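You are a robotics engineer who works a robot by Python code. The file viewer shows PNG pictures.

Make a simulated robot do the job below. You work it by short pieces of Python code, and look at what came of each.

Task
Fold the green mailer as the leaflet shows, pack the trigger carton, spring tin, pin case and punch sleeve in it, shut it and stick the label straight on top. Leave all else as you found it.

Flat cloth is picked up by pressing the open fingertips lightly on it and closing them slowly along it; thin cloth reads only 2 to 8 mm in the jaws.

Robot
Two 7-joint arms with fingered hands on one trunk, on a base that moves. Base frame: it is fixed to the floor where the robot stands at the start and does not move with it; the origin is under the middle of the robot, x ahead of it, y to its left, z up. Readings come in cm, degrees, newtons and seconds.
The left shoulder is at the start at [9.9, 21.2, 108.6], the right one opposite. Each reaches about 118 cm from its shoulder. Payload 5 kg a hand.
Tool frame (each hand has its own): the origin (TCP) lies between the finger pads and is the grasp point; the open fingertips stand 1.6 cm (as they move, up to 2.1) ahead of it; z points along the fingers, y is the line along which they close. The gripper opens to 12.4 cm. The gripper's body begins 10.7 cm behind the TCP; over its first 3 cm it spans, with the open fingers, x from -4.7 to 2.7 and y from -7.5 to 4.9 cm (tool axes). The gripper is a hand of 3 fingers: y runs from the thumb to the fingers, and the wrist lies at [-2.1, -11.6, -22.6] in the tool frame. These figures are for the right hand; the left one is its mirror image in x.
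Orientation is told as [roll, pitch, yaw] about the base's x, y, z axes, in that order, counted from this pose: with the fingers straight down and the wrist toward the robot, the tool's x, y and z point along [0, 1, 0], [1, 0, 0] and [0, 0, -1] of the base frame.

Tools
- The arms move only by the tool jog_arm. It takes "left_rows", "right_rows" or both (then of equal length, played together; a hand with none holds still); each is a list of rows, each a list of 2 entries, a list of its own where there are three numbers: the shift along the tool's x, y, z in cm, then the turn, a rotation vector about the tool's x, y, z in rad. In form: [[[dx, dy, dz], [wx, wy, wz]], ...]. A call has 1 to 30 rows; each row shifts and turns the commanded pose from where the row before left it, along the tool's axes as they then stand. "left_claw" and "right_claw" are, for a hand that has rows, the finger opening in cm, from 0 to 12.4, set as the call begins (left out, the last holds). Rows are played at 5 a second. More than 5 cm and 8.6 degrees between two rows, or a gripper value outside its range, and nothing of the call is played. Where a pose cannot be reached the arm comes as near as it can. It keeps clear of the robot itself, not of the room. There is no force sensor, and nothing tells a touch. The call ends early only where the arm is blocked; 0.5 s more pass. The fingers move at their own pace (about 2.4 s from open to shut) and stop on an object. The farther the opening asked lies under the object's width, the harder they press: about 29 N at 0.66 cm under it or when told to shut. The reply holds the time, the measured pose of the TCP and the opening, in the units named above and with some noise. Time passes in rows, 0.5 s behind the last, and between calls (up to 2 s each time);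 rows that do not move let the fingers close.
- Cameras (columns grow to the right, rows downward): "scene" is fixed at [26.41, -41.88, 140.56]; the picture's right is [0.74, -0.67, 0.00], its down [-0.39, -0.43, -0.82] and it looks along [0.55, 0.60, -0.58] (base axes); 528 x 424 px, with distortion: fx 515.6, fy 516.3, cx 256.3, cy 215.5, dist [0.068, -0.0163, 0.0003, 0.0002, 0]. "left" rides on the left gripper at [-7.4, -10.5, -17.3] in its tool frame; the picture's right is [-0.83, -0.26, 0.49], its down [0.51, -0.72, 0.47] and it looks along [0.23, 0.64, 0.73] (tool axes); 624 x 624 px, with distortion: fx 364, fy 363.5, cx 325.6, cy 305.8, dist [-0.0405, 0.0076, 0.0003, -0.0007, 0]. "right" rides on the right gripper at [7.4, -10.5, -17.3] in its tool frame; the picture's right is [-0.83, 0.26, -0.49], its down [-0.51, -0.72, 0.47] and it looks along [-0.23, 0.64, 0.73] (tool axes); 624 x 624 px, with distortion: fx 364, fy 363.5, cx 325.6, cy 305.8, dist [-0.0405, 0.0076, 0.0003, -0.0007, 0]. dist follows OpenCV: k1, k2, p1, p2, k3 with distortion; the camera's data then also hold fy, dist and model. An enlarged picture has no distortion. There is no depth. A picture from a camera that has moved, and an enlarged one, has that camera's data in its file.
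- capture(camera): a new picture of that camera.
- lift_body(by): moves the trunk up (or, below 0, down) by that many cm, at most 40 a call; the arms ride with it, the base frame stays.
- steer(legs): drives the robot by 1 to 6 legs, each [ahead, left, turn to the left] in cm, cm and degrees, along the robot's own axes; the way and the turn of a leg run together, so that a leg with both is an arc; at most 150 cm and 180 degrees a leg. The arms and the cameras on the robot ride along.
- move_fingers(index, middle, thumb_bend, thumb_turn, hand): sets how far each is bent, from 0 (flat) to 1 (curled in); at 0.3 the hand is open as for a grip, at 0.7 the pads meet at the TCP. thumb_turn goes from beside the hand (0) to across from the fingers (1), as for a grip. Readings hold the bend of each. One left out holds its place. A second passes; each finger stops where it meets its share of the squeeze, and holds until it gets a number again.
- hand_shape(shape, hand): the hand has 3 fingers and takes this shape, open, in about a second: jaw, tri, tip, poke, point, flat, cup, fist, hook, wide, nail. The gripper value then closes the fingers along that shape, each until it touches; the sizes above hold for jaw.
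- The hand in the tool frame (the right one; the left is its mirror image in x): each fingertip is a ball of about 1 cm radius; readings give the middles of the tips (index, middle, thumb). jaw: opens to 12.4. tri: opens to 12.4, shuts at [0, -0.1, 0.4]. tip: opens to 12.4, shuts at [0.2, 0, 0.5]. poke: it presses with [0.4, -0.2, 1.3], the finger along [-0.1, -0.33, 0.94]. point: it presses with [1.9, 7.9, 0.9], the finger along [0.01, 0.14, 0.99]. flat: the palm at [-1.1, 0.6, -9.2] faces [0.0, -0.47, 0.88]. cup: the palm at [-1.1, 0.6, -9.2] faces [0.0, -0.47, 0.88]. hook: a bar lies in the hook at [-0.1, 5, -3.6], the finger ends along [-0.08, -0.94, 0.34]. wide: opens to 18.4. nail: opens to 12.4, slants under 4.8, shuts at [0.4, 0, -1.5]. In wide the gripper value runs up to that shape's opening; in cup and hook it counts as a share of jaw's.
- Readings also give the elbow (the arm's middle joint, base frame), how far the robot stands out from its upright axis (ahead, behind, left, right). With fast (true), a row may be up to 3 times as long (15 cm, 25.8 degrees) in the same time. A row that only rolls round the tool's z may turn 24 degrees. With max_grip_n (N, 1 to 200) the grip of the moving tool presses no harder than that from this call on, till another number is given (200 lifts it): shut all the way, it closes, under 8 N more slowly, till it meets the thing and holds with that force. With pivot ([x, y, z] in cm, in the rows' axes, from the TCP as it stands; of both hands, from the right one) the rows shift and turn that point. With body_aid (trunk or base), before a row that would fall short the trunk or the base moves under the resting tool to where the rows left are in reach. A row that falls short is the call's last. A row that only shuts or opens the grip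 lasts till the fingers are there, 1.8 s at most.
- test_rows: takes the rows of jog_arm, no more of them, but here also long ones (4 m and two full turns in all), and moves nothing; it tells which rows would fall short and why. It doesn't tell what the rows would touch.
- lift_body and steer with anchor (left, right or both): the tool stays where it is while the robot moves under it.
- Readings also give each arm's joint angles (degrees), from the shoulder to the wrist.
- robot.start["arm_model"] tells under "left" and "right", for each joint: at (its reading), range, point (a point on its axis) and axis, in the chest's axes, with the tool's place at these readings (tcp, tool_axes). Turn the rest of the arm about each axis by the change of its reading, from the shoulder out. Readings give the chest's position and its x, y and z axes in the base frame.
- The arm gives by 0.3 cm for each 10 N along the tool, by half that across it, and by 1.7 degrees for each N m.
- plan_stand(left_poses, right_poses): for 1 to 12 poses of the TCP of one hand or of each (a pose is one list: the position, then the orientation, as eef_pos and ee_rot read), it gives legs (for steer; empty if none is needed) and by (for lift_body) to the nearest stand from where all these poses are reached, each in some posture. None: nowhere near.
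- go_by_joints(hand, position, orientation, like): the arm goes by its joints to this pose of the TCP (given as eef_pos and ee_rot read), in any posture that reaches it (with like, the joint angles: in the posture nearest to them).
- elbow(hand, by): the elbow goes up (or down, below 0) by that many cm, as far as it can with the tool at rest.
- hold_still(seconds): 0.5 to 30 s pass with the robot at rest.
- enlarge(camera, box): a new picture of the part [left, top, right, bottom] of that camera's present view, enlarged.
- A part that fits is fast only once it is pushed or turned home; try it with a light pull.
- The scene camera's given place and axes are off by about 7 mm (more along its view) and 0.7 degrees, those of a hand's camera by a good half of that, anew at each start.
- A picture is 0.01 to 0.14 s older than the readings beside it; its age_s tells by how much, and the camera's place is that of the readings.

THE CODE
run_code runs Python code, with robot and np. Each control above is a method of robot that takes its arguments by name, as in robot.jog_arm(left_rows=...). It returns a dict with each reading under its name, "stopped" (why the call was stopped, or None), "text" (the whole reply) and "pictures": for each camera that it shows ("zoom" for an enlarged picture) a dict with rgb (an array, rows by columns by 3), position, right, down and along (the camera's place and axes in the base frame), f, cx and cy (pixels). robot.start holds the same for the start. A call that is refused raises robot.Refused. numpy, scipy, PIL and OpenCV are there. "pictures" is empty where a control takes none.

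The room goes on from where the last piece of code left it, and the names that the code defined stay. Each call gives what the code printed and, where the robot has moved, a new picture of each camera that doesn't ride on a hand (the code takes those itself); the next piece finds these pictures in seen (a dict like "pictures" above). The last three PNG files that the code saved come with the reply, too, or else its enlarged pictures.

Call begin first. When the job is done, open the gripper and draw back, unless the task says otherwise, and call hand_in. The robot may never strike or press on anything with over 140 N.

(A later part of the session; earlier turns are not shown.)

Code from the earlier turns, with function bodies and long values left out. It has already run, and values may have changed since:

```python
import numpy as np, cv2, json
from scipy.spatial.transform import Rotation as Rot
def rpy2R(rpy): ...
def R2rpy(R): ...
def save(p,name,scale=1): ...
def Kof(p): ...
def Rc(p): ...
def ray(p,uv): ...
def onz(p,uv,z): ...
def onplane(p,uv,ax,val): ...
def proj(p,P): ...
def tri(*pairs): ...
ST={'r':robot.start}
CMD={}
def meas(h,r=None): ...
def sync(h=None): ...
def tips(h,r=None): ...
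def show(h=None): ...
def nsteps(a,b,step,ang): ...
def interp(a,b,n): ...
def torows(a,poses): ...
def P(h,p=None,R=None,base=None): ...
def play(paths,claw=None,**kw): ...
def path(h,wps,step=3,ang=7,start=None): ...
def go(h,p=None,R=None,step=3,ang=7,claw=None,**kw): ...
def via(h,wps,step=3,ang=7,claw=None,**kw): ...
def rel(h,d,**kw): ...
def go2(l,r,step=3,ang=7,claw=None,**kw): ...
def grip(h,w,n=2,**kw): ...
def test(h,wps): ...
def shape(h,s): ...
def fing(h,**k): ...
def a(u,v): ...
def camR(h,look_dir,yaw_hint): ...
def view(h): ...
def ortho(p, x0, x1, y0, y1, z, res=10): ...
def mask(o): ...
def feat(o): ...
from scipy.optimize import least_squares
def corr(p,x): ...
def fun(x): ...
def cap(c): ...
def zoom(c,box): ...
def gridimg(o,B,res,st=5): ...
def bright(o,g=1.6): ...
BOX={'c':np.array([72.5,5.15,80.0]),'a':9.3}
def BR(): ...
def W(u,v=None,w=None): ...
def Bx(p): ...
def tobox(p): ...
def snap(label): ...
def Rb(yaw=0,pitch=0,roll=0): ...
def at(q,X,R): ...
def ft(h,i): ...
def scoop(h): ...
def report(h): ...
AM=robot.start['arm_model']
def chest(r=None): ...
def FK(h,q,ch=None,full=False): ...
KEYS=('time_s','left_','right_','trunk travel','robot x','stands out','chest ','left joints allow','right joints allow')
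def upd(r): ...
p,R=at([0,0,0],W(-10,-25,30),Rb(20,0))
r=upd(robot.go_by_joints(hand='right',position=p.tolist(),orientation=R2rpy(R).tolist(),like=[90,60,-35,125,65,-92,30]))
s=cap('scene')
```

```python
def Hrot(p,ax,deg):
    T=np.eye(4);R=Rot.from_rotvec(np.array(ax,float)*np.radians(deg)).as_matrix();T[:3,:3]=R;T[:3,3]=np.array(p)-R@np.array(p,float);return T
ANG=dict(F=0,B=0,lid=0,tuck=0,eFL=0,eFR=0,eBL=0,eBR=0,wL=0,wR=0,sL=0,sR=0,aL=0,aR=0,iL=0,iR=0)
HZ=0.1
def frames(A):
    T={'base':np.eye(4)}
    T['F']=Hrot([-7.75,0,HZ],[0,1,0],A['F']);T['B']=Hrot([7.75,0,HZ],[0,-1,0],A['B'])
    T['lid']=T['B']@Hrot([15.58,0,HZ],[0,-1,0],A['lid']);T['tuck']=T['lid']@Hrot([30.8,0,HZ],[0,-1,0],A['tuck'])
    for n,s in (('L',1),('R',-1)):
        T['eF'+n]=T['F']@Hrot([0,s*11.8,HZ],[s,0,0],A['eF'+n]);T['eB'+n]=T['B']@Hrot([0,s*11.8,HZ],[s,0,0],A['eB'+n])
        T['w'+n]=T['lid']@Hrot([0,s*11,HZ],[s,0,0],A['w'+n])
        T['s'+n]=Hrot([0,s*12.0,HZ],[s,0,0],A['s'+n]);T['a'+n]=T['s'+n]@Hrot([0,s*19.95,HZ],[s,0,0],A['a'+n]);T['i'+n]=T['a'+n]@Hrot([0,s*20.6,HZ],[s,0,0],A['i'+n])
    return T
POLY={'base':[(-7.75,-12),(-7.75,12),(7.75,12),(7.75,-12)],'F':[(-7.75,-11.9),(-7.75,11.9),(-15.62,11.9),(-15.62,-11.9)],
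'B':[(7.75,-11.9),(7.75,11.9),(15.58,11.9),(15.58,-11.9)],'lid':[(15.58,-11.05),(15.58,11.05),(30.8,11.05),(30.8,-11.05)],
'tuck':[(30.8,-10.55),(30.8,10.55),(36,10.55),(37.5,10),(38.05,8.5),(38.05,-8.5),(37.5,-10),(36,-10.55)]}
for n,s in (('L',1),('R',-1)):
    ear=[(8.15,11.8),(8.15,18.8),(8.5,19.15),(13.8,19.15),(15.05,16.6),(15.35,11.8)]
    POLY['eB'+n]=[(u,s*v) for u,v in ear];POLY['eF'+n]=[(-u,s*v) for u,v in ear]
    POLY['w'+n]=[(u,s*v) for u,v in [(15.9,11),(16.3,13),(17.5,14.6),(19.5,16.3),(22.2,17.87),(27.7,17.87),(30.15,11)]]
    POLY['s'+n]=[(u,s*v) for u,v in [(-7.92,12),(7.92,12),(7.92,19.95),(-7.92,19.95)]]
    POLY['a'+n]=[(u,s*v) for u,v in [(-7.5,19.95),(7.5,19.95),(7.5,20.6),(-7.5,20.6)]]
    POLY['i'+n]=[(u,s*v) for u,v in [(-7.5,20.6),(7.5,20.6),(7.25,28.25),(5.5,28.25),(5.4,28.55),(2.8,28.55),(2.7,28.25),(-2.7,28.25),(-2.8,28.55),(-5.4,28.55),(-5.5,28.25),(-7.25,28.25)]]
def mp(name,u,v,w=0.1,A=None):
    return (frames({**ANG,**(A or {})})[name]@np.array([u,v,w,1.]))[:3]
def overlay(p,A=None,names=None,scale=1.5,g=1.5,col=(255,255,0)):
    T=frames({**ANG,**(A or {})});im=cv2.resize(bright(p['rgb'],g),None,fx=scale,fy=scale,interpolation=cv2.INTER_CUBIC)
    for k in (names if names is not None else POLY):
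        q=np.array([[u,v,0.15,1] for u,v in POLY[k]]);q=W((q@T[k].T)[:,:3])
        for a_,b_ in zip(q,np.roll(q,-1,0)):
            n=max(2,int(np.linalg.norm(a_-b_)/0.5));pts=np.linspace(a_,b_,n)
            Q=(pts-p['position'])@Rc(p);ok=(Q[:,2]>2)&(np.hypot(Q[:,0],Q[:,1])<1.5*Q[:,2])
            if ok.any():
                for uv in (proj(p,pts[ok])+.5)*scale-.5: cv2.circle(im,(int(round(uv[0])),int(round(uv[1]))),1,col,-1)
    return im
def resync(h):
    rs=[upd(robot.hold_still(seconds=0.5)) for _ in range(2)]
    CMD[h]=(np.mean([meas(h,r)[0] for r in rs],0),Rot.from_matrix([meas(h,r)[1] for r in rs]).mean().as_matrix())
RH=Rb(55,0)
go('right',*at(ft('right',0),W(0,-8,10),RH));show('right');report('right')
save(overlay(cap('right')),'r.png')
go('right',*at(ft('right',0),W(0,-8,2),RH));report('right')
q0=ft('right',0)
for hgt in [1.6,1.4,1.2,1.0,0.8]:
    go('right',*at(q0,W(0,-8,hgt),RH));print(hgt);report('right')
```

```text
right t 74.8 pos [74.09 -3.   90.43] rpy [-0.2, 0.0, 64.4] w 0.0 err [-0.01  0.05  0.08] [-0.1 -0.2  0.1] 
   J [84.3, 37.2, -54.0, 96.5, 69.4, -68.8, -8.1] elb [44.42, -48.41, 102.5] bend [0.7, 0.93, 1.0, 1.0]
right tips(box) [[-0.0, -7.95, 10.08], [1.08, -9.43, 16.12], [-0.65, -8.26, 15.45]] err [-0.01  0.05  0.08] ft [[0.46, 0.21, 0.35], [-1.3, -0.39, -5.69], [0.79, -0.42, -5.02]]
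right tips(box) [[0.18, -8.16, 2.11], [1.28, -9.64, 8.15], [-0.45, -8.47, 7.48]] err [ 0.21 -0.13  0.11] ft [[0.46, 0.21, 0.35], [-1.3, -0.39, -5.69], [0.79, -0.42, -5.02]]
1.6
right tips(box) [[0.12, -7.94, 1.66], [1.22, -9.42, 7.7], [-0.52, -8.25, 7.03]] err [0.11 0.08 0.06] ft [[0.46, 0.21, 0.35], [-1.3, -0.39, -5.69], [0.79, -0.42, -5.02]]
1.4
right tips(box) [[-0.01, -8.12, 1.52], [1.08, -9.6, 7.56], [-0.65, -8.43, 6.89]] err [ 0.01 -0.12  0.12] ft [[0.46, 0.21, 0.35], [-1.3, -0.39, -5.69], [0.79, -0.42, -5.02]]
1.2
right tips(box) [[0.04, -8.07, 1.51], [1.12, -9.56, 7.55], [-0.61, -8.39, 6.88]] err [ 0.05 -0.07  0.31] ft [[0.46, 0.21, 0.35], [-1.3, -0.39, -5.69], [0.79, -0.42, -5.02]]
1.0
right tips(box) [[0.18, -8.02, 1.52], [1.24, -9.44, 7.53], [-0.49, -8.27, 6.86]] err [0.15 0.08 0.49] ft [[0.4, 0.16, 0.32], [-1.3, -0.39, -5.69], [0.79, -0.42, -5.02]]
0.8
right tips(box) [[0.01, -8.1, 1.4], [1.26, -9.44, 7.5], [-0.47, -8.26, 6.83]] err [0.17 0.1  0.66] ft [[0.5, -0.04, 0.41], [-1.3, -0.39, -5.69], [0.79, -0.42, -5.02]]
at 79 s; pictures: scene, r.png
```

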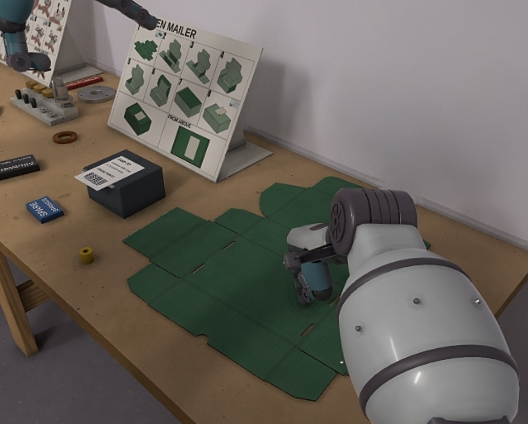

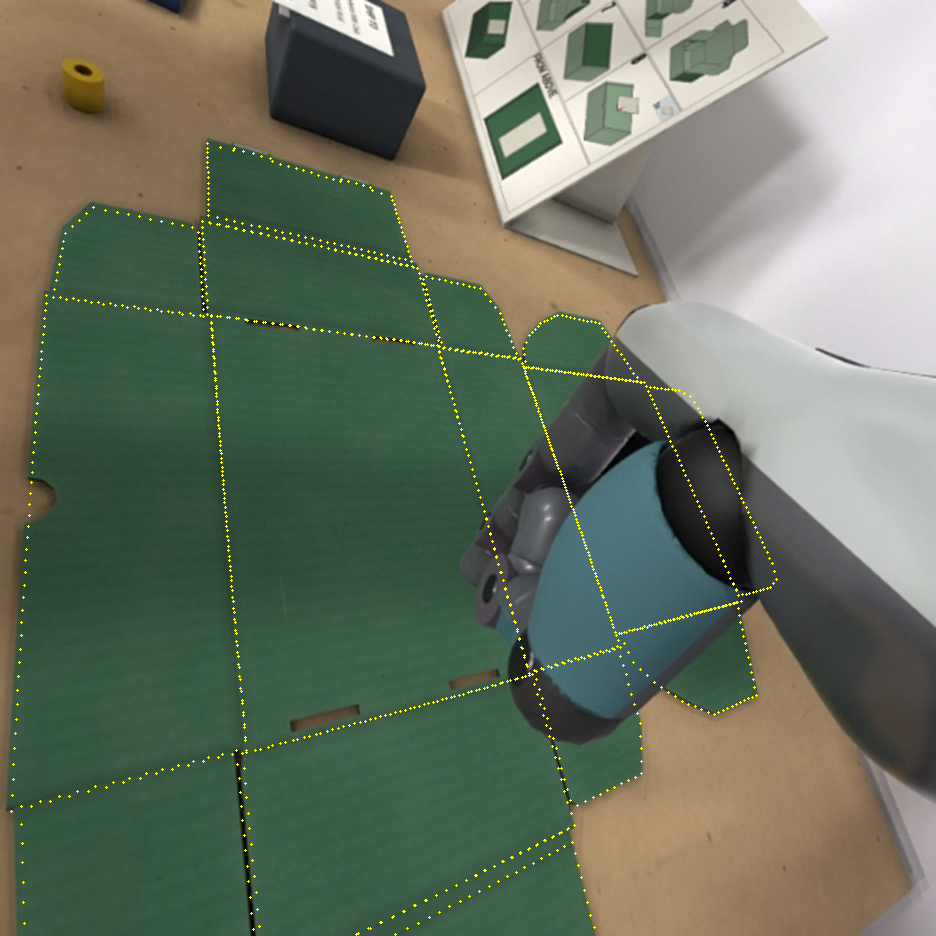

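```python
go('right',*at(q0,W(0,-8,1.0),RH));report('right')
resync('left')
RS=Rb(-8,-2);qt=ft('left',2)
via('left',[at(qt,W(-18,7,15),RS),at(qt,W(-18,7,2.5),RS)]);show('left');report('left')
for hgt in [1.8,1.6,1.4,1.2,1.0]:
    go('left',*at(qt,W(-18,7,hgt),RS));print(hgt);report('left')
    if meas('left')[0][2]-CMD['left'][0][2]>0.25: break
def zat(c,X,half=60):
    s=cap(c);uv=proj(s,X)[0];H,Wd=s['rgb'].shape[:2];hx=half;hy=half*H/Wd
    x0=np.clip(uv[0]-hx,0,Wd-2*hx);y0=np.clip(uv[1]-hy,0,H-2*hy)
    return zoom(c,[x0,y0,x0+2*hx,y0+2*hy])
save(bright(zat('scene',W(-17,7,1),50)['rgb']),'a.png',1.5)
save(bright(zat('right',W(-17,7,1),60)['rgb']),'b.png',1.2)
```

```text
right tips(box) [[0.06, -7.94, 1.38], [1.23, -9.46, 7.5], [-0.49, -8.29, 6.83]] err [0.15 0.07 0.46] ft [[0.54, 0.16, 0.43], [-1.3, -0.39, -5.69], [0.79, -0.42, -5.02]]
left t 84.4 pos [57.19  9.9  80.94] rpy [-0.1, -2.4, 1.3] w 13.89 err [ 0.09  0.22 -0.1 ] [-0.1 -0.4 -0. ] 
   J [73.1, 44.0, -66.1, 124.3, 24.1, -80.5, 63.4] elb [21.41, 49.06, 97.85] bend [0.0, 0.0, 0.37, 1.0]
left tips(box) [[-2.91, 3.88, 4.47], [-1.24, 6.73, 3.93], [-17.88, 7.21, 2.37]] err [ 0.09  0.22 -0.1 ] ft [[-1.59, 11.9, -3.03], [1.47, 13.14, -2.44], [-0.37, -3.46, -1.58]]
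1.8
left tips(box) [[-2.92, 3.77, 3.82], [-1.24, 6.62, 3.28], [-17.89, 7.1, 1.72]] err [ 0.1   0.11 -0.05] ft [[-1.59, 11.9, -3.03], [1.47, 13.14, -2.44], [-0.37, -3.46, -1.58]]
1.6
left tips(box) [[-2.95, 3.74, 3.73], [-1.27, 6.59, 3.19], [-17.91, 7.07, 1.63]] err [0.08 0.08 0.06] ft [[-1.59, 11.9, -3.03], [1.47, 13.14, -2.44], [-0.37, -3.46, -1.58]]
1.4
left tips(box) [[-2.86, 3.65, 3.63], [-1.18, 6.51, 3.09], [-17.83, 6.99, 1.53]] err [0.18 0.01 0.16] ft [[-1.59, 11.9, -3.03], [1.47, 13.14, -2.44], [-0.37, -3.46, -1.58]]
1.2
left tips(box) [[-2.75, 3.76, 3.28], [-1.07, 6.61, 2.74], [-17.72, 7.09, 1.18]] err [0.27 0.13 0.01] ft [[-1.59, 11.9, -3.03], [1.47, 13.14, -2.44], [-0.37, -3.46, -1.58]]
1.0
left tips(box) [[-2.88, 3.82, 3.15], [-1.2, 6.67, 2.61], [-17.85, 7.15, 1.05]] err [0.13 0.17 0.08] ft [[-1.59, 11.9, -3.03], [1.47, 13.14, -2.44], [-0.37, -3.46, -1.58]]
at 89 s; pictures: scene, a.png, b.png
```

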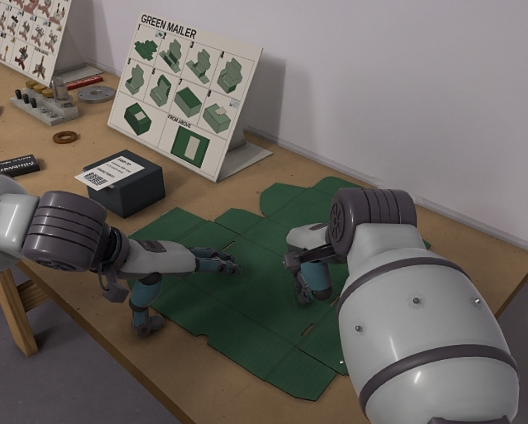

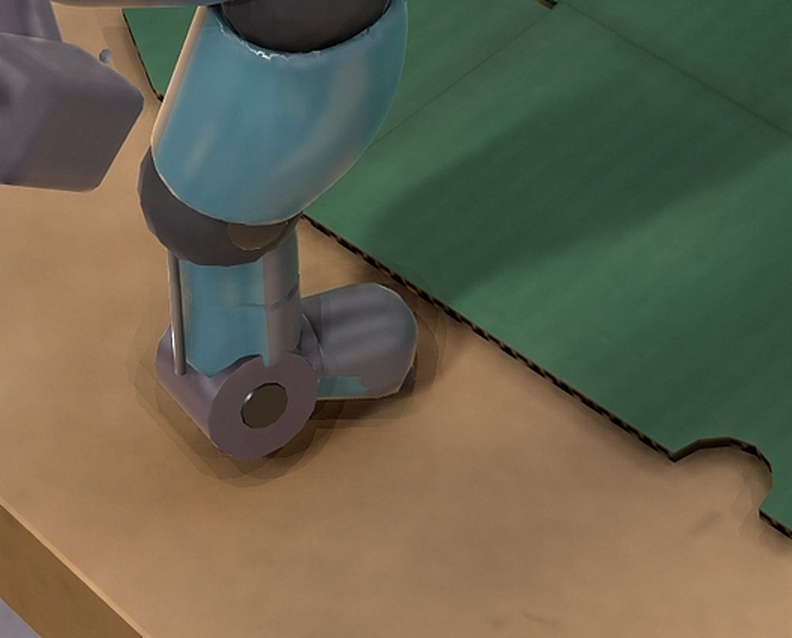

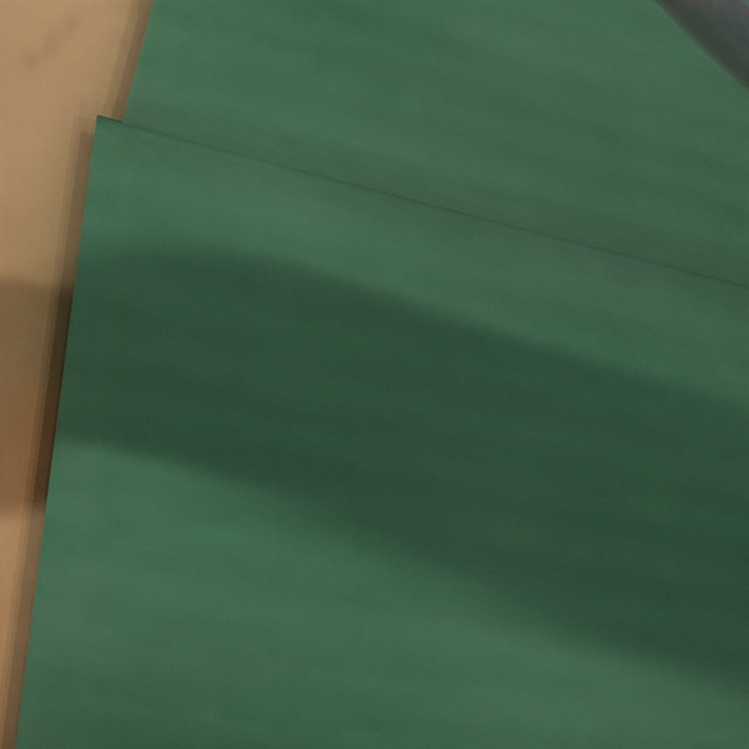

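```python
for hgt in [0.85,0.7,0.55]:
    go('left',*at(qt,W(-18,7,hgt),RS));print(hgt);report('left')
    if meas('left')[0][2]-CMD['left'][0][2]>0.2 or ft('left',2)[2]<qt[2]-0.08: break
hs=hgt
go('left',*at(qt,W(-16.2,7,hs),RS),step=0.5);report('left')
save(bright(zat('scene',W(-16,7,1),45)['rgb']),'a.png',1.3)
go('left',*at(qt,W(-15.2,7,hs),RS),step=0.3);report('left');report('right')
save(bright(zat('scene',W(-16,7,1),45)['rgb']),'b.png',1.3)
```

```text
0.85
left tips(box) [[-2.93, 3.83, 3.1], [-1.25, 6.68, 2.55], [-17.8, 7.24, 1.09]] err [0.08 0.17 0.2 ] ft [[-1.59, 11.9, -3.03], [1.47, 13.14, -2.44], [-0.28, -3.37, -1.64]]
0.7
left tips(box) [[-2.99, 3.77, 3.03], [-1.31, 6.62, 2.48], [-17.83, 7.28, 1.04]] err [0.03 0.1  0.28] ft [[-1.59, 11.9, -3.03], [1.47, 13.14, -2.44], [-0.17, -3.36, -1.66]]
left tips(box) [[-1.23, 3.68, 3.1], [0.44, 6.53, 2.54], [-16.33, 7.24, 1.11]] err [-0.01  0.01  0.41] ft [[-1.59, 11.9, -3.03], [1.47, 13.14, -2.44], [-0.17, -3.61, -1.59]]
left tips(box) [[-0.31, 3.67, 2.95], [1.37, 6.53, 2.39], [-15.48, 7.25, 1.04]] err [-0.1  -0.01  0.3 ] ft [[-1.59, 11.9, -3.03], [1.47, 13.14, -2.44], [-0.16, -3.68, -1.62]]
right tips(box) [[0.17, -8.02, 1.42], [1.17, -9.51, 7.6], [-0.58, -8.31, 6.92]] err [0.09 0.   0.56] ft [[0.39, 0.25, 0.49], [-1.3, -0.39, -5.69], [0.82, -0.41, -5.01]]
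at 93 s; pictures: scene, a.png, b.png
```

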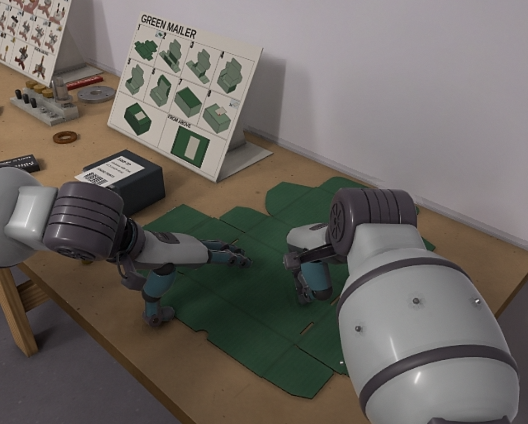

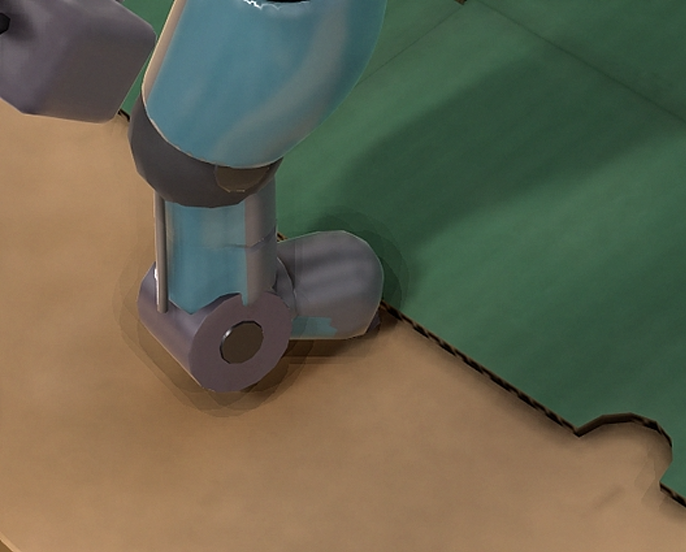

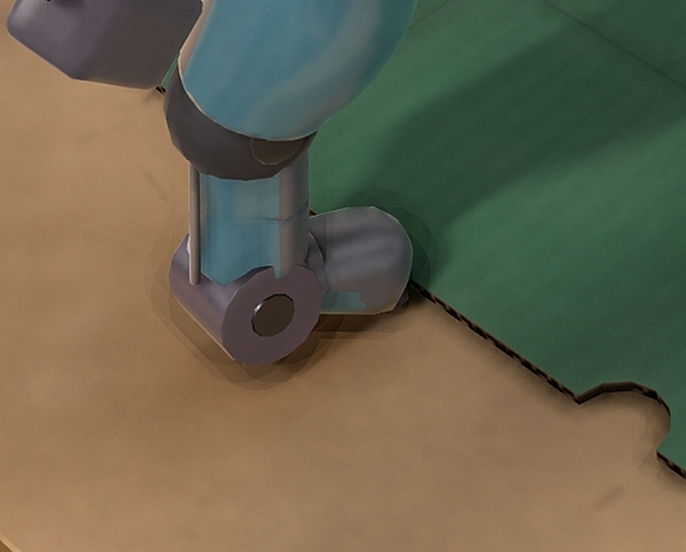

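```python
go('left',*at(qt,W(-15.15,7,1.6),RS),step=0.25);report('left')
save(bright(zat('scene',W(-15,6,1),45)['rgb']),'a.png',1.3)
go('left',*at(qt,W(-15.0,7,2.4),RS),step=0.25);report('left')
save(bright(zat('scene',W(-15,6,1),45)['rgb']),'b.png',1.3)
save(np.hstack([overlay(cap('right')),overlay(cap('left'))]),'c.png')
```

```text
left tips(box) [[-0.12, 3.73, 3.64], [1.55, 6.58, 3.1], [-15.14, 7.07, 1.65]] err [ 0.05  0.07 -0.01] ft [[-1.59, 11.9, -3.03], [1.47, 13.14, -2.44], [-0.37, -3.5, -1.66]]
left tips(box) [[0.12, 3.77, 4.51], [1.79, 6.62, 3.97], [-14.79, 7.17, 2.52]] err [0.13 0.13 0.06] ft [[-1.59, 11.9, -3.03], [1.47, 13.14, -2.44], [-0.3, -3.4, -1.66]]
at 95 s; pictures: scene, a.png, b.png, c.png
```

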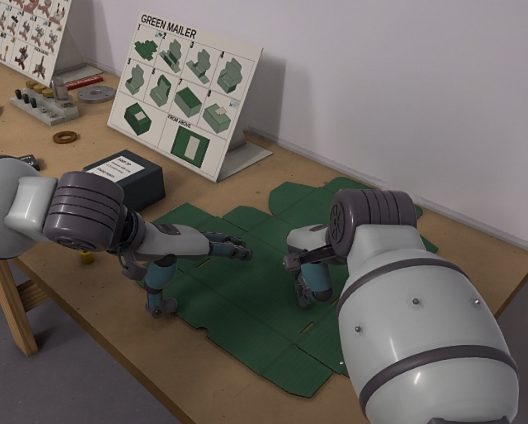

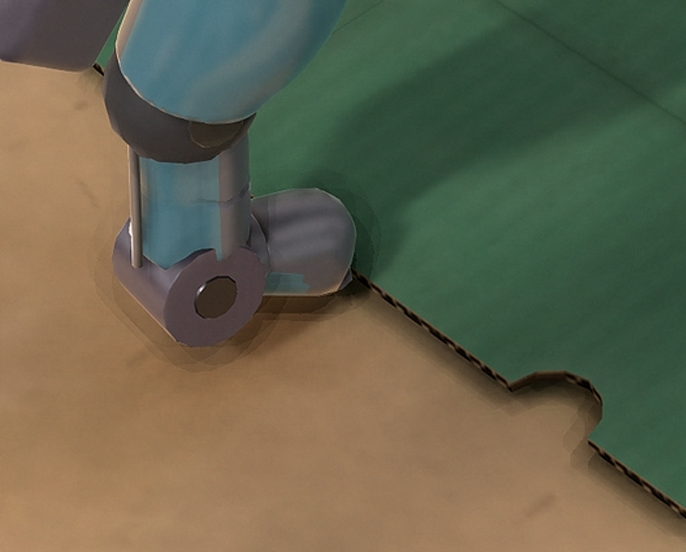

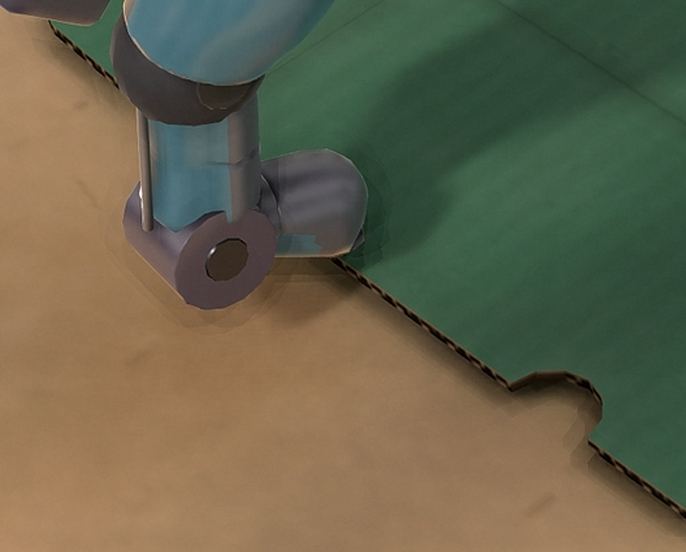

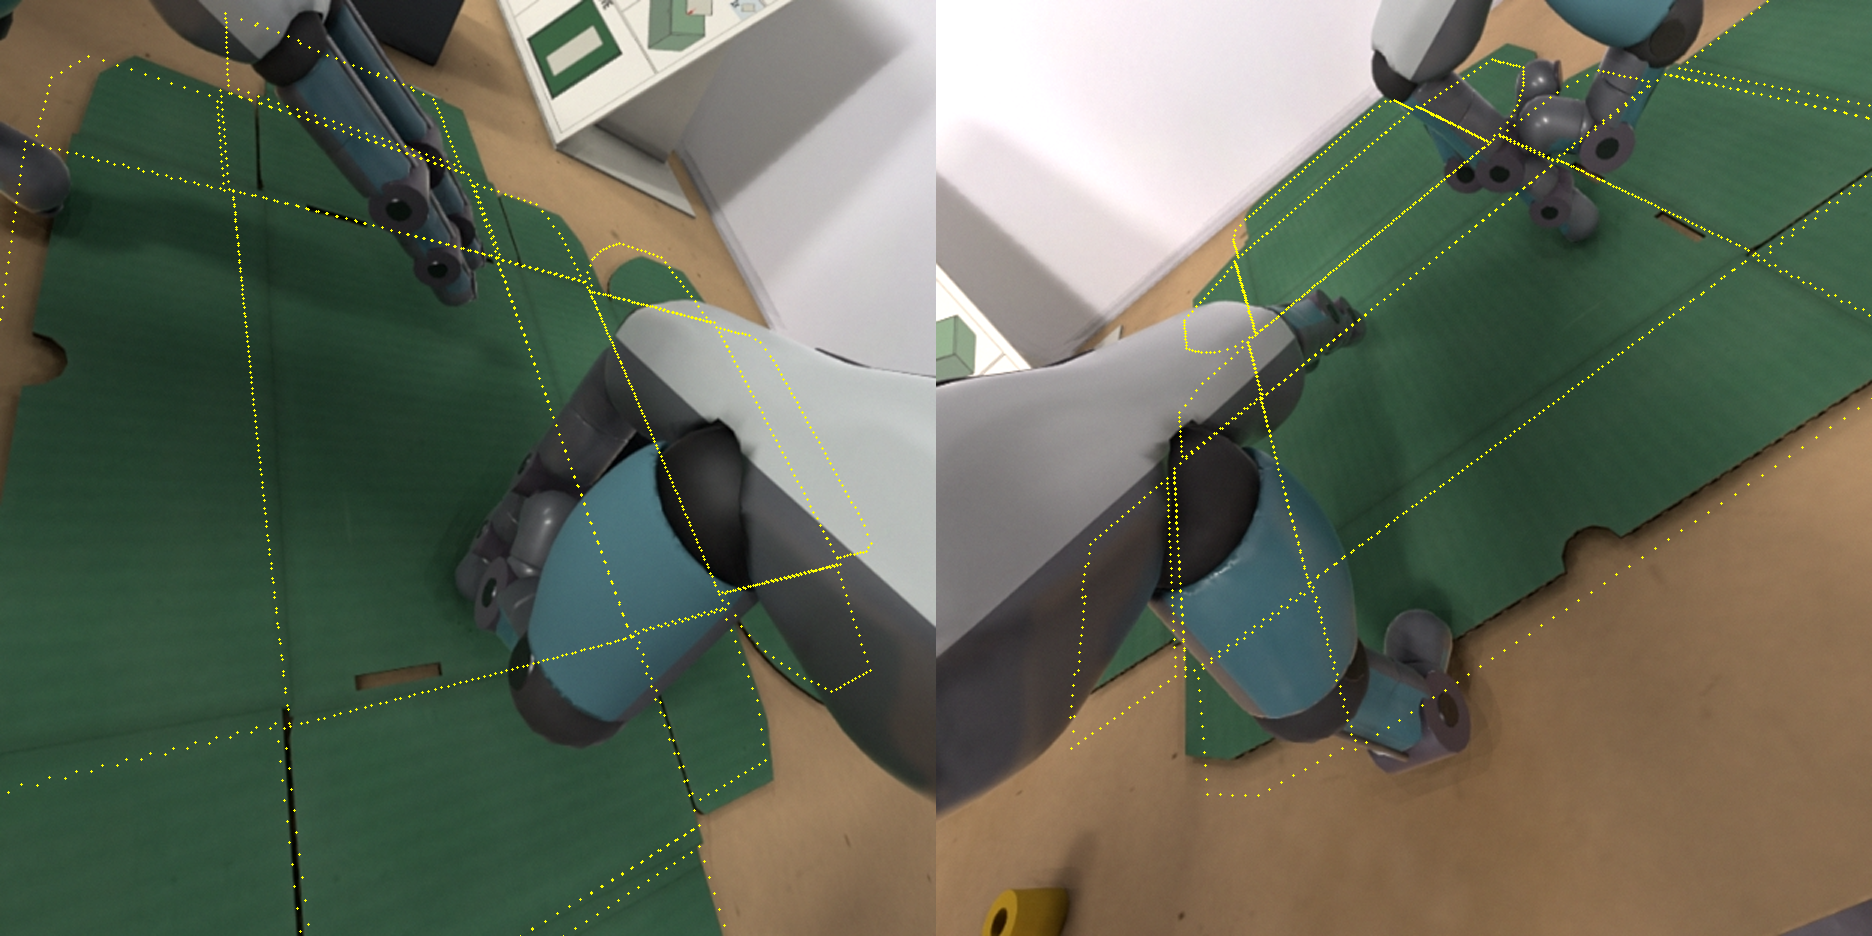

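```python
from scipy.spatial import cKDTree
def masks(p):
    o=cv2.GaussianBlur(np.asarray(p['rgb']).astype(np.float32),(0,0),0.7)+1;r,g,b=o[...,0],o[...,1],o[...,2]
    green=(g>r*1.12)&(g>b*1.13);wood=(r>g*1.12)&(g>b*1.15)&(r>45)
    return green,wood
def edgepts(p,other=False):
    green,wood=masks(p);g8=green.astype(np.uint8)
    n,lab,stt,_=cv2.connectedComponentsWithStats(g8)
    big=np.isin(lab,[i for i in range(1,n) if stt[i,4]>600]).astype(np.uint8)
    e=(big>0)&(cv2.erode(big,np.array([[0,1,0],[1,1,1],[0,1,0]],np.uint8))==0)
    if not other: e&=cv2.dilate(wood.astype(np.uint8),np.ones((7,7),np.uint8))>0
    e[:3]=0;e[-3:]=0;e[:,:3]=0;e[:,-3:]=0
    ys,xs=np.nonzero(e);sm=cv2.GaussianBlur(big.astype(np.float32),(0,0),1.5)
    gx=cv2.Sobel(sm,cv2.CV_32F,1,0)[ys,xs];gy=cv2.Sobel(sm,cv2.CV_32F,0,1)[ys,xs];nn=np.hypot(gx,gy)+1e-9
    return np.stack([xs-0.5*gx/nn,ys-0.5*gy/nn],1)
def undist(p,uv):
    K,d=Kof(p);return cv2.undistortPoints(np.array(uv,float).reshape(-1,1,2),K,d).reshape(-1,2)
def segs(A,c,a,names=None):
    T=frames(A);Rz=Rot.from_euler('z',a,degrees=True).as_matrix();S=[]
    for k in (names or POLY):
        q=np.array([[u,v,0.15,1] for u,v in POLY[k]]);q=c+(q@T[k].T)[:,:3]@Rz.T
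        S.append(np.stack([q,np.roll(q,-1,0)],1))
    return np.concatenate(S)
def segdist(p,n,S):
    Q=(S-p['position'])@Rc(p);ok=(Q[...,2]>1).all(1);Q=Q[ok];q=Q[...,:2]/Q[...,2:]
    a,b=q[:,0],q[:,1];d=b-a
    t=np.clip(((n[:,None]-a)*d).sum(-1)/((d*d).sum(-1)+1e-12),0,1)
    return np.linalg.norm(n[:,None]-a-t[...,None]*d,axis=-1).min(1)*p['f']
def fit(ps,free=(),pose=True,other=False,names=None,verbose=True,scales=(12,4,1.5)):
    E=[]
    for p in ps:
        e=edgepts(p,other)
        if len(e)>10: E.append((p,undist(p,e[::max(1,len(e)//500)])))
    def unpack(x):
        A=dict(ANG);A.update({k:v for k,v in zip(free,x[3:])})
        return A,BOX['c']+np.array([x[0],x[1],0])*pose,BOX['a']+x[2]*pose
    x=np.array([0,0,0]+[ANG[k] for k in free],float);xi=x.copy()
    def f(x):
        S=segs(*unpack(x),names);return np.concatenate([segdist(p,n,S) for p,n in E]+[(x-xi)*0.02])
    for sc in scales: x=least_squares(f,x,loss='cauchy',f_scale=sc,max_nfev=25,diff_step=None,x_scale=[1,1,3]+[8]*len(free)).x
    A,c,a=unpack(x);ANG.update({k:float(v) for k,v in A.items()});BOX['c']=c;BOX['a']=a;r=f(x)
    if verbose: print('fit c',c,'a %.2f'%a,{k:round(A[k],1) for k in free},'med %.2f inl %.2f'%(np.median(r),(r<2).mean()))
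oldthumb=W(-15.48,7.25,1)
go('left',W(-12,14,14),Rb(-30,0));shape('left','poke')
ps=[cap('left'),cap('right'),cap('scene')];fit(ps);print(Bx(oldthumb))
save(np.hstack([overlay(ps[1]),overlay(ps[0])]),'c.png')
```

```text
fit c [73.36  5.43 80.  ] a 6.23 {} med 3.98 inl 0.30
[-16.74   6.31   1.  ]
at 98 s; pictures: scene, c.png
```

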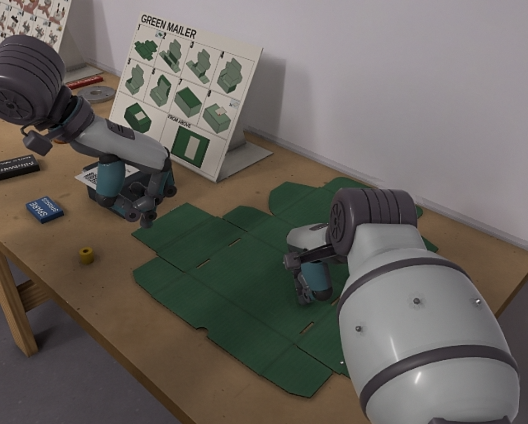

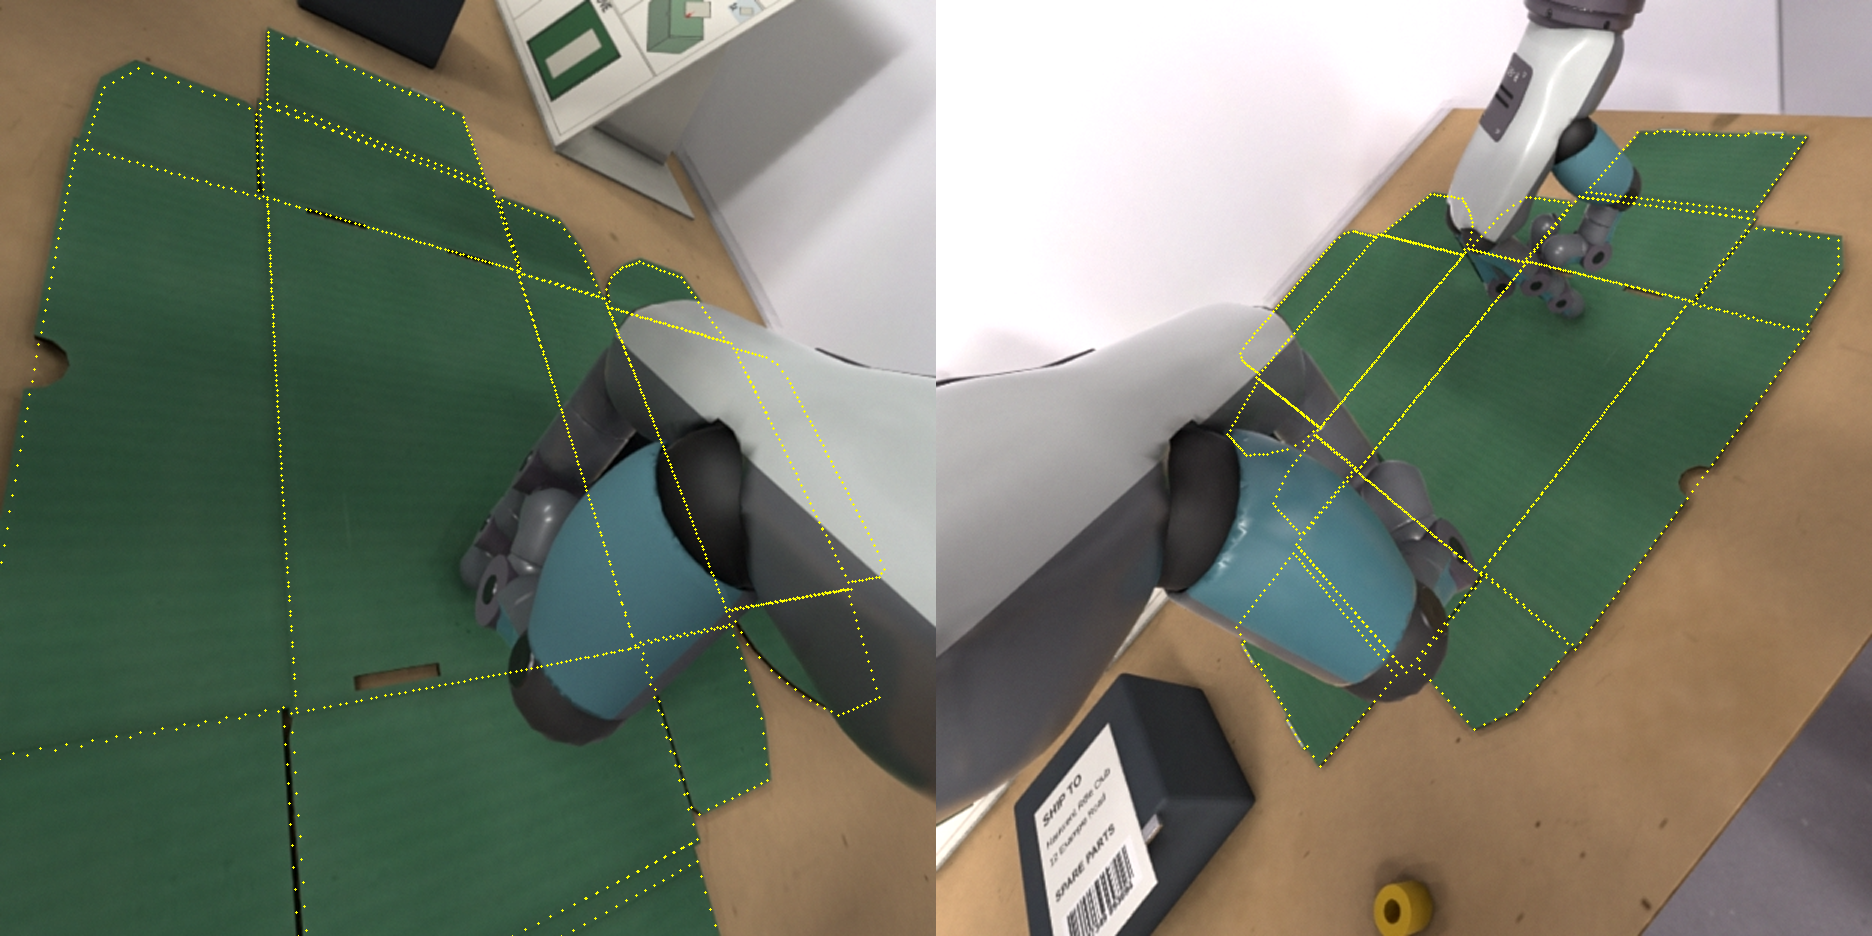

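```python
ims=[]
for p in ps:
    im=bright(p['rgb']).copy();e=edgepts(p).round().astype(int);im[e[:,1],e[:,0]]=(255,0,255)
    print(len(e),np.median(segdist(p,undist(p,e),segs(ANG,BOX['c'],BOX['a']))))
    ims.append(np.pad(im,((0,624-im.shape[0]),(0,0),(0,0))))
save(np.hstack(ims),'c.png')
```

```text
869 0.6225346024105307
1230 2.1035156298216755
535 1.0644118573850236
at 98 s; pictures: c.png
```

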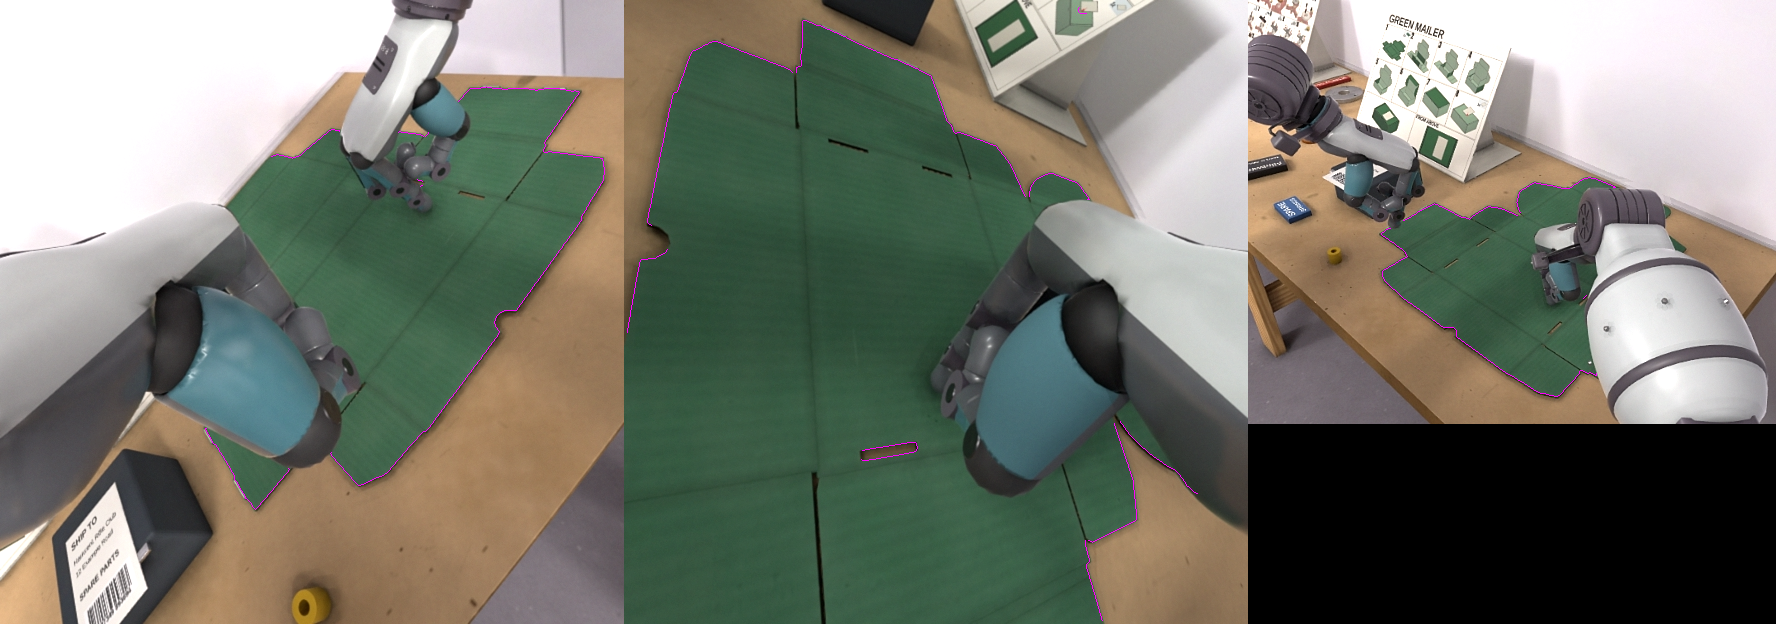

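```python
POLY['F']=[(-7.75,-11.9),(-7.75,11.9),(-15.62,11.9),(-15.62,1.05),(-14.9,0.75),(-14.6,0),(-14.9,-0.75),(-15.62,-1.05),(-15.62,-11.9)]
_frames=frames
def frames(A):
    T=_frames(A)
    for i in range(4): T['slot%d'%i]=T['base']
    return T
for i,(su,sv) in enumerate([(1,1),(1,-1),(-1,1),(-1,-1)]): POLY['slot%d'%i]=[(su*2.55,sv*11.25),(su*5.72,sv*11.25),(su*5.72,sv*11.75),(su*2.55,sv*11.75)]
def fit(ps,free=(),pose=True,other=False,names=None,verbose=True,scales=(12,4,1.5)):
    E=[]
    for p in ps:
        e=edgepts(p,other)
        if len(e)>10: E.append((p,undist(p,e[::max(1,len(e)//400)])))
    def unpack(x):
        A=dict(ANG);A.update({k:v for k,v in zip(free,x[3:])})
        return A,BOX['c']+np.array([x[0],x[1],0])*pose,BOX['a']+x[2]*pose
    x=np.array([0,0,0]+[ANG[k] for k in free],float);xi=x.copy()
    def f(x):
        S=segs(*unpack(x),names);return np.concatenate([segdist(p,n,S) for p,n in E]+[(x-xi)*0.02])
    for sc in scales: x=least_squares(f,x,loss='cauchy',f_scale=sc,max_nfev=25,x_scale=[1,1,3]+[8]*len(free)).x
    r=f(x);A,c,a=unpack(x);ANG.update({k:float(v) for k,v in A.items()});BOX['c']=c;BOX['a']=a
    if verbose: print('fit c',c,'a %.2f'%a,'table',T2(c),{k:round(float(A[k]),1) for k in free},'med %.2f inl %.2f'%(np.median(r),(r<2).mean()))
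TR=Rot.from_euler('z',4.2,degrees=True).as_matrix()
def T2(p): return (np.array(p)@TR)[...,:2]
def T3(s,t,z=80): return TR@np.array([s,t,z],float)
def press(h,u,v,R,depth=0.25,top=2.0,i=0,w0=0):
    q=ft(h,i);go(h,*at(q,W(u,v,w0+top),R));e0=meas(h)[0][2]-CMD[h][0][2]
    for hg in np.arange(1.5,0.4,-0.15):
        go(h,*at(q,W(u,v,w0+hg),R));e=meas(h)[0][2]-CMD[h][0][2]-e0
        if e>depth: break
    print(h,'press at',round(hg,2),'e',round(e,2),'tip',Bx(tips(h))[i])
def drag(hs,c,a,step=1.0):
    c=np.array(c,float);c0=BOX['c'].copy();da=a-BOX['a']
    n=int(np.ceil(max(np.linalg.norm(c-c0)/step,abs(da)/3,1)));paths={h:[] for h in hs}
    for k in range(1,n+1):
        Rz=Rot.from_euler('z',da*k/n,degrees=True).as_matrix();ck=c0+(c-c0)*k/n
        for h in hs: paths[h].append((ck+Rz@(CMD[h][0]-c0),Rz@CMD[h][1]))
    ok=play(paths);BOX['c']=c;BOX['a']=a;return ok
fit(ps,['F','sL','sR','B','lid'])
go('left',*at(ft('left',0),W(0,8,6),Rb(-50,0)));show('left')
press('left',0,8,Rb(-50,0))
drag(['left','right'],T3(70.5,-6),4.2)
ps=[cap('left'),cap('right'),cap('scene')];fit(ps);report('left');report('right')
```

```text
fit c [73.24  5.42 80.  ] a 6.24 table [73.44  0.05] {'F': 3.2, 'sL': 0.7, 'sR': 0.5, 'B': 1.9, 'lid': -2.7} med 0.52 inl 0.98
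left t 100.0 pos [72.6  13.94 86.48] rpy [0.0, 0.2, -43.8] w 0.0 err [0.07 0.21 0.06] [ 0.1  0.1 -0. ] 
   J [88.4, 40.2, -64.3, 93.6, 72.3, -59.9, -6.9] elb [28.66, 47.74, 105.37] bend [0.71, 0.93, 1.0, 1.0]
left press at 0.75 e 0.39 tip [0.1  8.11 1.38]
fit c [72.86  4.21 80.  ] a 5.83 table [72.97 -1.14] {} med 0.53 inl 0.88
left tips(box) [[-2.0, 3.29, 1.61], [-1.13, 4.82, 7.57], [-2.87, 3.55, 6.97]] err [0.32 0.18 0.77] ft [[-0.38, 0.21, 0.33], [1.28, -0.4, -5.63], [-0.88, -0.49, -5.04]]
right tips(box) [[-3.13, -12.99, 1.22], [-2.04, -14.38, 7.41], [-3.89, -13.29, 6.74]] err [ 0.04 -0.03  0.37] ft [[0.41, 0.14, 0.5], [-1.3, -0.39, -5.69], [0.85, -0.5, -5.03]]
at 107 s; pictures: scene
```

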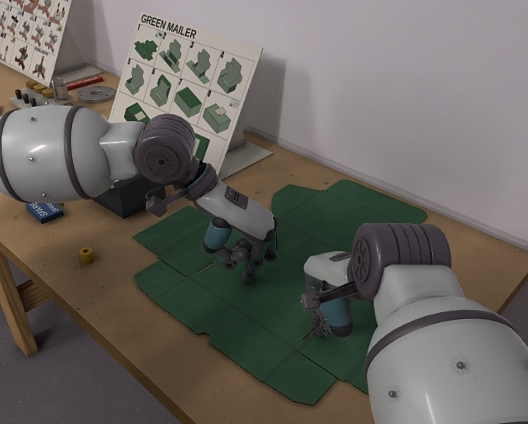

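```python
go2((CMD['left'][0]+[0,0,6],None),(CMD['right'][0]+[0,0,6],None))
go('left',W(-14,20,22),Rb(-30,0))
shape('right','jaw');grip('right',12.4,5)
RJ=Rb(70,-1.2)
go('right',W(0,-1,6),RJ);report('right')
def pressjaw(h,X,R,depth=0.25):
    go(h,np.array(X)+[0,0,2.4],R);e0=meas(h)[0][2]-CMD[h][0][2];f0=np.array(ST['r'][h+'_fingertips'])
    for hg in np.arange(1.8,0.5,-0.15):
        go(h,np.array(X)+[0,0,hg],R);e=meas(h)[0][2]-CMD[h][0][2]-e0;df=abs(np.array(ST['r'][h+'_fingertips'])-f0).max()
        if e>depth or df>0.5: break
    print(h,'press at',round(hg,2),'e',round(e,2),df);report(h)
pressjaw('right',W(0,-1,0),RJ)
drag(['right'],T3(70.5,-6),4.2)
ps=[cap('left'),cap('right'),cap('scene')];fit(ps);report('right')
```

```text
right tips(box) [[1.36, 5.8, 5.74], [3.82, 5.26, 5.69], [-2.57, -7.77, 5.73]] err [-0.12  0.02  0.05] ft [[0.94, 6.86, 0.45], [-1.56, 7.2, 0.51], [-0.04, -7.23, 0.17]]
right press at 1.05 e 0.36 0.08999999999999986
right tips(box) [[1.58, 5.73, 1.43], [4.05, 5.18, 1.4], [-2.49, -7.89, 1.24]] err [ 0.08 -0.03  0.61] ft [[0.94, 6.86, 0.45], [-1.56, 7.2, 0.51], [0.03, -7.32, 0.18]]
fit c [72.74  3.6  80.  ] a 6.00 table [72.81 -1.74] {} med 0.60 inl 0.96
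right tips(box) [[-0.78, 1.75, 1.38], [1.64, 1.06, 1.33], [-5.02, -10.83, 1.18]] err [-0.01  0.21  0.62] ft [[0.94, 6.86, 0.45], [-1.56, 7.12, 0.52], [0.21, -6.39, 0.33]]
at 120 s; pictures: scene
```

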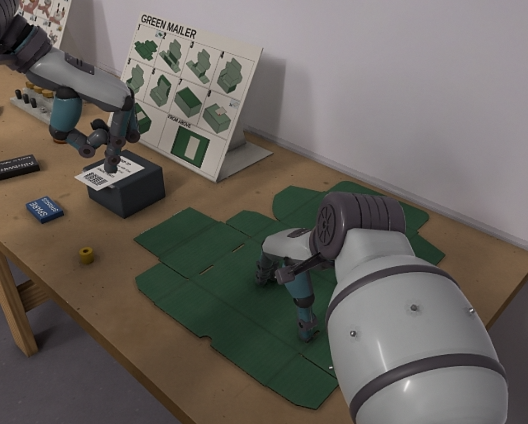

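```python
rel('right',[0,0,3]);RJ=Rb(85,-1.2)
go('right',W(1.5,-4,3.5),RJ);resync('right')
pressjaw('right',W(1.5,-4,0),RJ,depth=0.2)
scoop('left');upd(robot.hold_still(seconds=1.5));qt=ft('left',2);print(qt)
RS=Rb(0,-2)
via('left',[at(qt,W(-18.5,9,12),RS),at(qt,W(-18.5,9,2.5),RS)]);resync('left')
go('left',*at(qt,W(-17.5,9,1.1),RS),step=0.7);report('left');show('left')
ps=[cap('left'),cap('right'),cap('scene')];fit(ps,['F','B','lid','sL','sR'])
zs=[]
def zz(X,half=40,c='scene'): zs.append(bright(zat(c,X,half)['rgb']))
X0=W(-15,7,1)
go('left',*at(qt,W(-16.2,9,1.15),RS),step=0.3);report('left');zz(X0)
go('left',*at(qt,W(-15.95,9,1.5),RS),step=0.2);report('left');zz(X0)
go('left',*at(qt,W(-15.85,9,2.2),RS),step=0.2);report('left');zz(X0)
save(np.hstack(zs),'a.png')
ps=[cap('left'),cap('right'),cap('scene')];fit(ps,['F'])
```

```text
right press at 1.5 e 0.27 0.1200000000000001
right tips(box) [[1.16, 2.81, 1.39], [3.79, 2.88, 1.35], [0.82, -11.27, 1.3]] err [ 0.01 -0.12  0.16] ft [[0.94, 6.86, 0.45], [-1.67, 7.16, 0.5], [0.06, -7.19, 0.17]]
[0.09, 0.38, 0.44, 1.0] [[-1.44, 10.91, -2.2], [1.49, 6.22, -0.4], [-0.35, -3.4, -1.57]]
[-0.35 -3.4  -1.57]
left tips(box) [[-2.04, 7.78, 3.38], [-0.75, 10.86, 2.69], [-17.23, 8.88, 1.36]] err [ 0.28 -0.08  0.25] ft [[-1.54, 11.84, -3.08], [1.54, 13.12, -2.37], [-0.35, -3.4, -1.57]]
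left t 141.4 pos [58.07 11.35 79.9 ] rpy [-0.4, -1.9, 6.3] w 13.87 err [ 0.28 -0.08  0.25] [-0.4  0.1  0.3] 
   J [76.0, 45.0, -70.0, 122.6, 23.7, -80.5, 69.5] elb [21.97, 49.69, 99.63] bend [0.0, 0.0, 0.36, 1.0]
fit c [72.66  3.53 80.  ] a 6.33 table [72.72 -1.8 ] {'F': 0.9, 'B': 1.0, 'lid': -1.4, 'sL': 0.5, 'sR': 1.0} med 0.51 inl 0.95
left tips(box) [[-0.84, 7.63, 3.46], [0.47, 10.7, 2.77], [-16.19, 9.01, 1.41]] err [ 0.19 -0.13  0.28] ft [[-1.54, 11.84, -3.08], [1.54, 13.12, -2.37], [-0.18, -3.57, -1.55]]
left tips(box) [[-0.54, 7.38, 3.81], [0.77, 10.46, 3.12], [-15.73, 8.74, 1.82]] err [ 0.27 -0.39  0.28] ft [[-1.54, 11.84, -3.08], [1.54, 13.12, -2.37], [-0.18, -3.41, -1.6]]
left tips(box) [[-0.34, 7.75, 4.5], [0.97, 10.83, 3.82], [-15.52, 9.11, 2.46]] err [ 0.34 -0.01  0.23] ft [[-1.54, 11.84, -3.08], [1.54, 13.12, -2.37], [-0.18, -3.41, -1.6]]
fit c [72.81  3.53 80.  ] a 5.84 table [72.87 -1.81] {'F': 3.0} med 0.52 inl 0.91
at 148 s; pictures: scene, a.png
```

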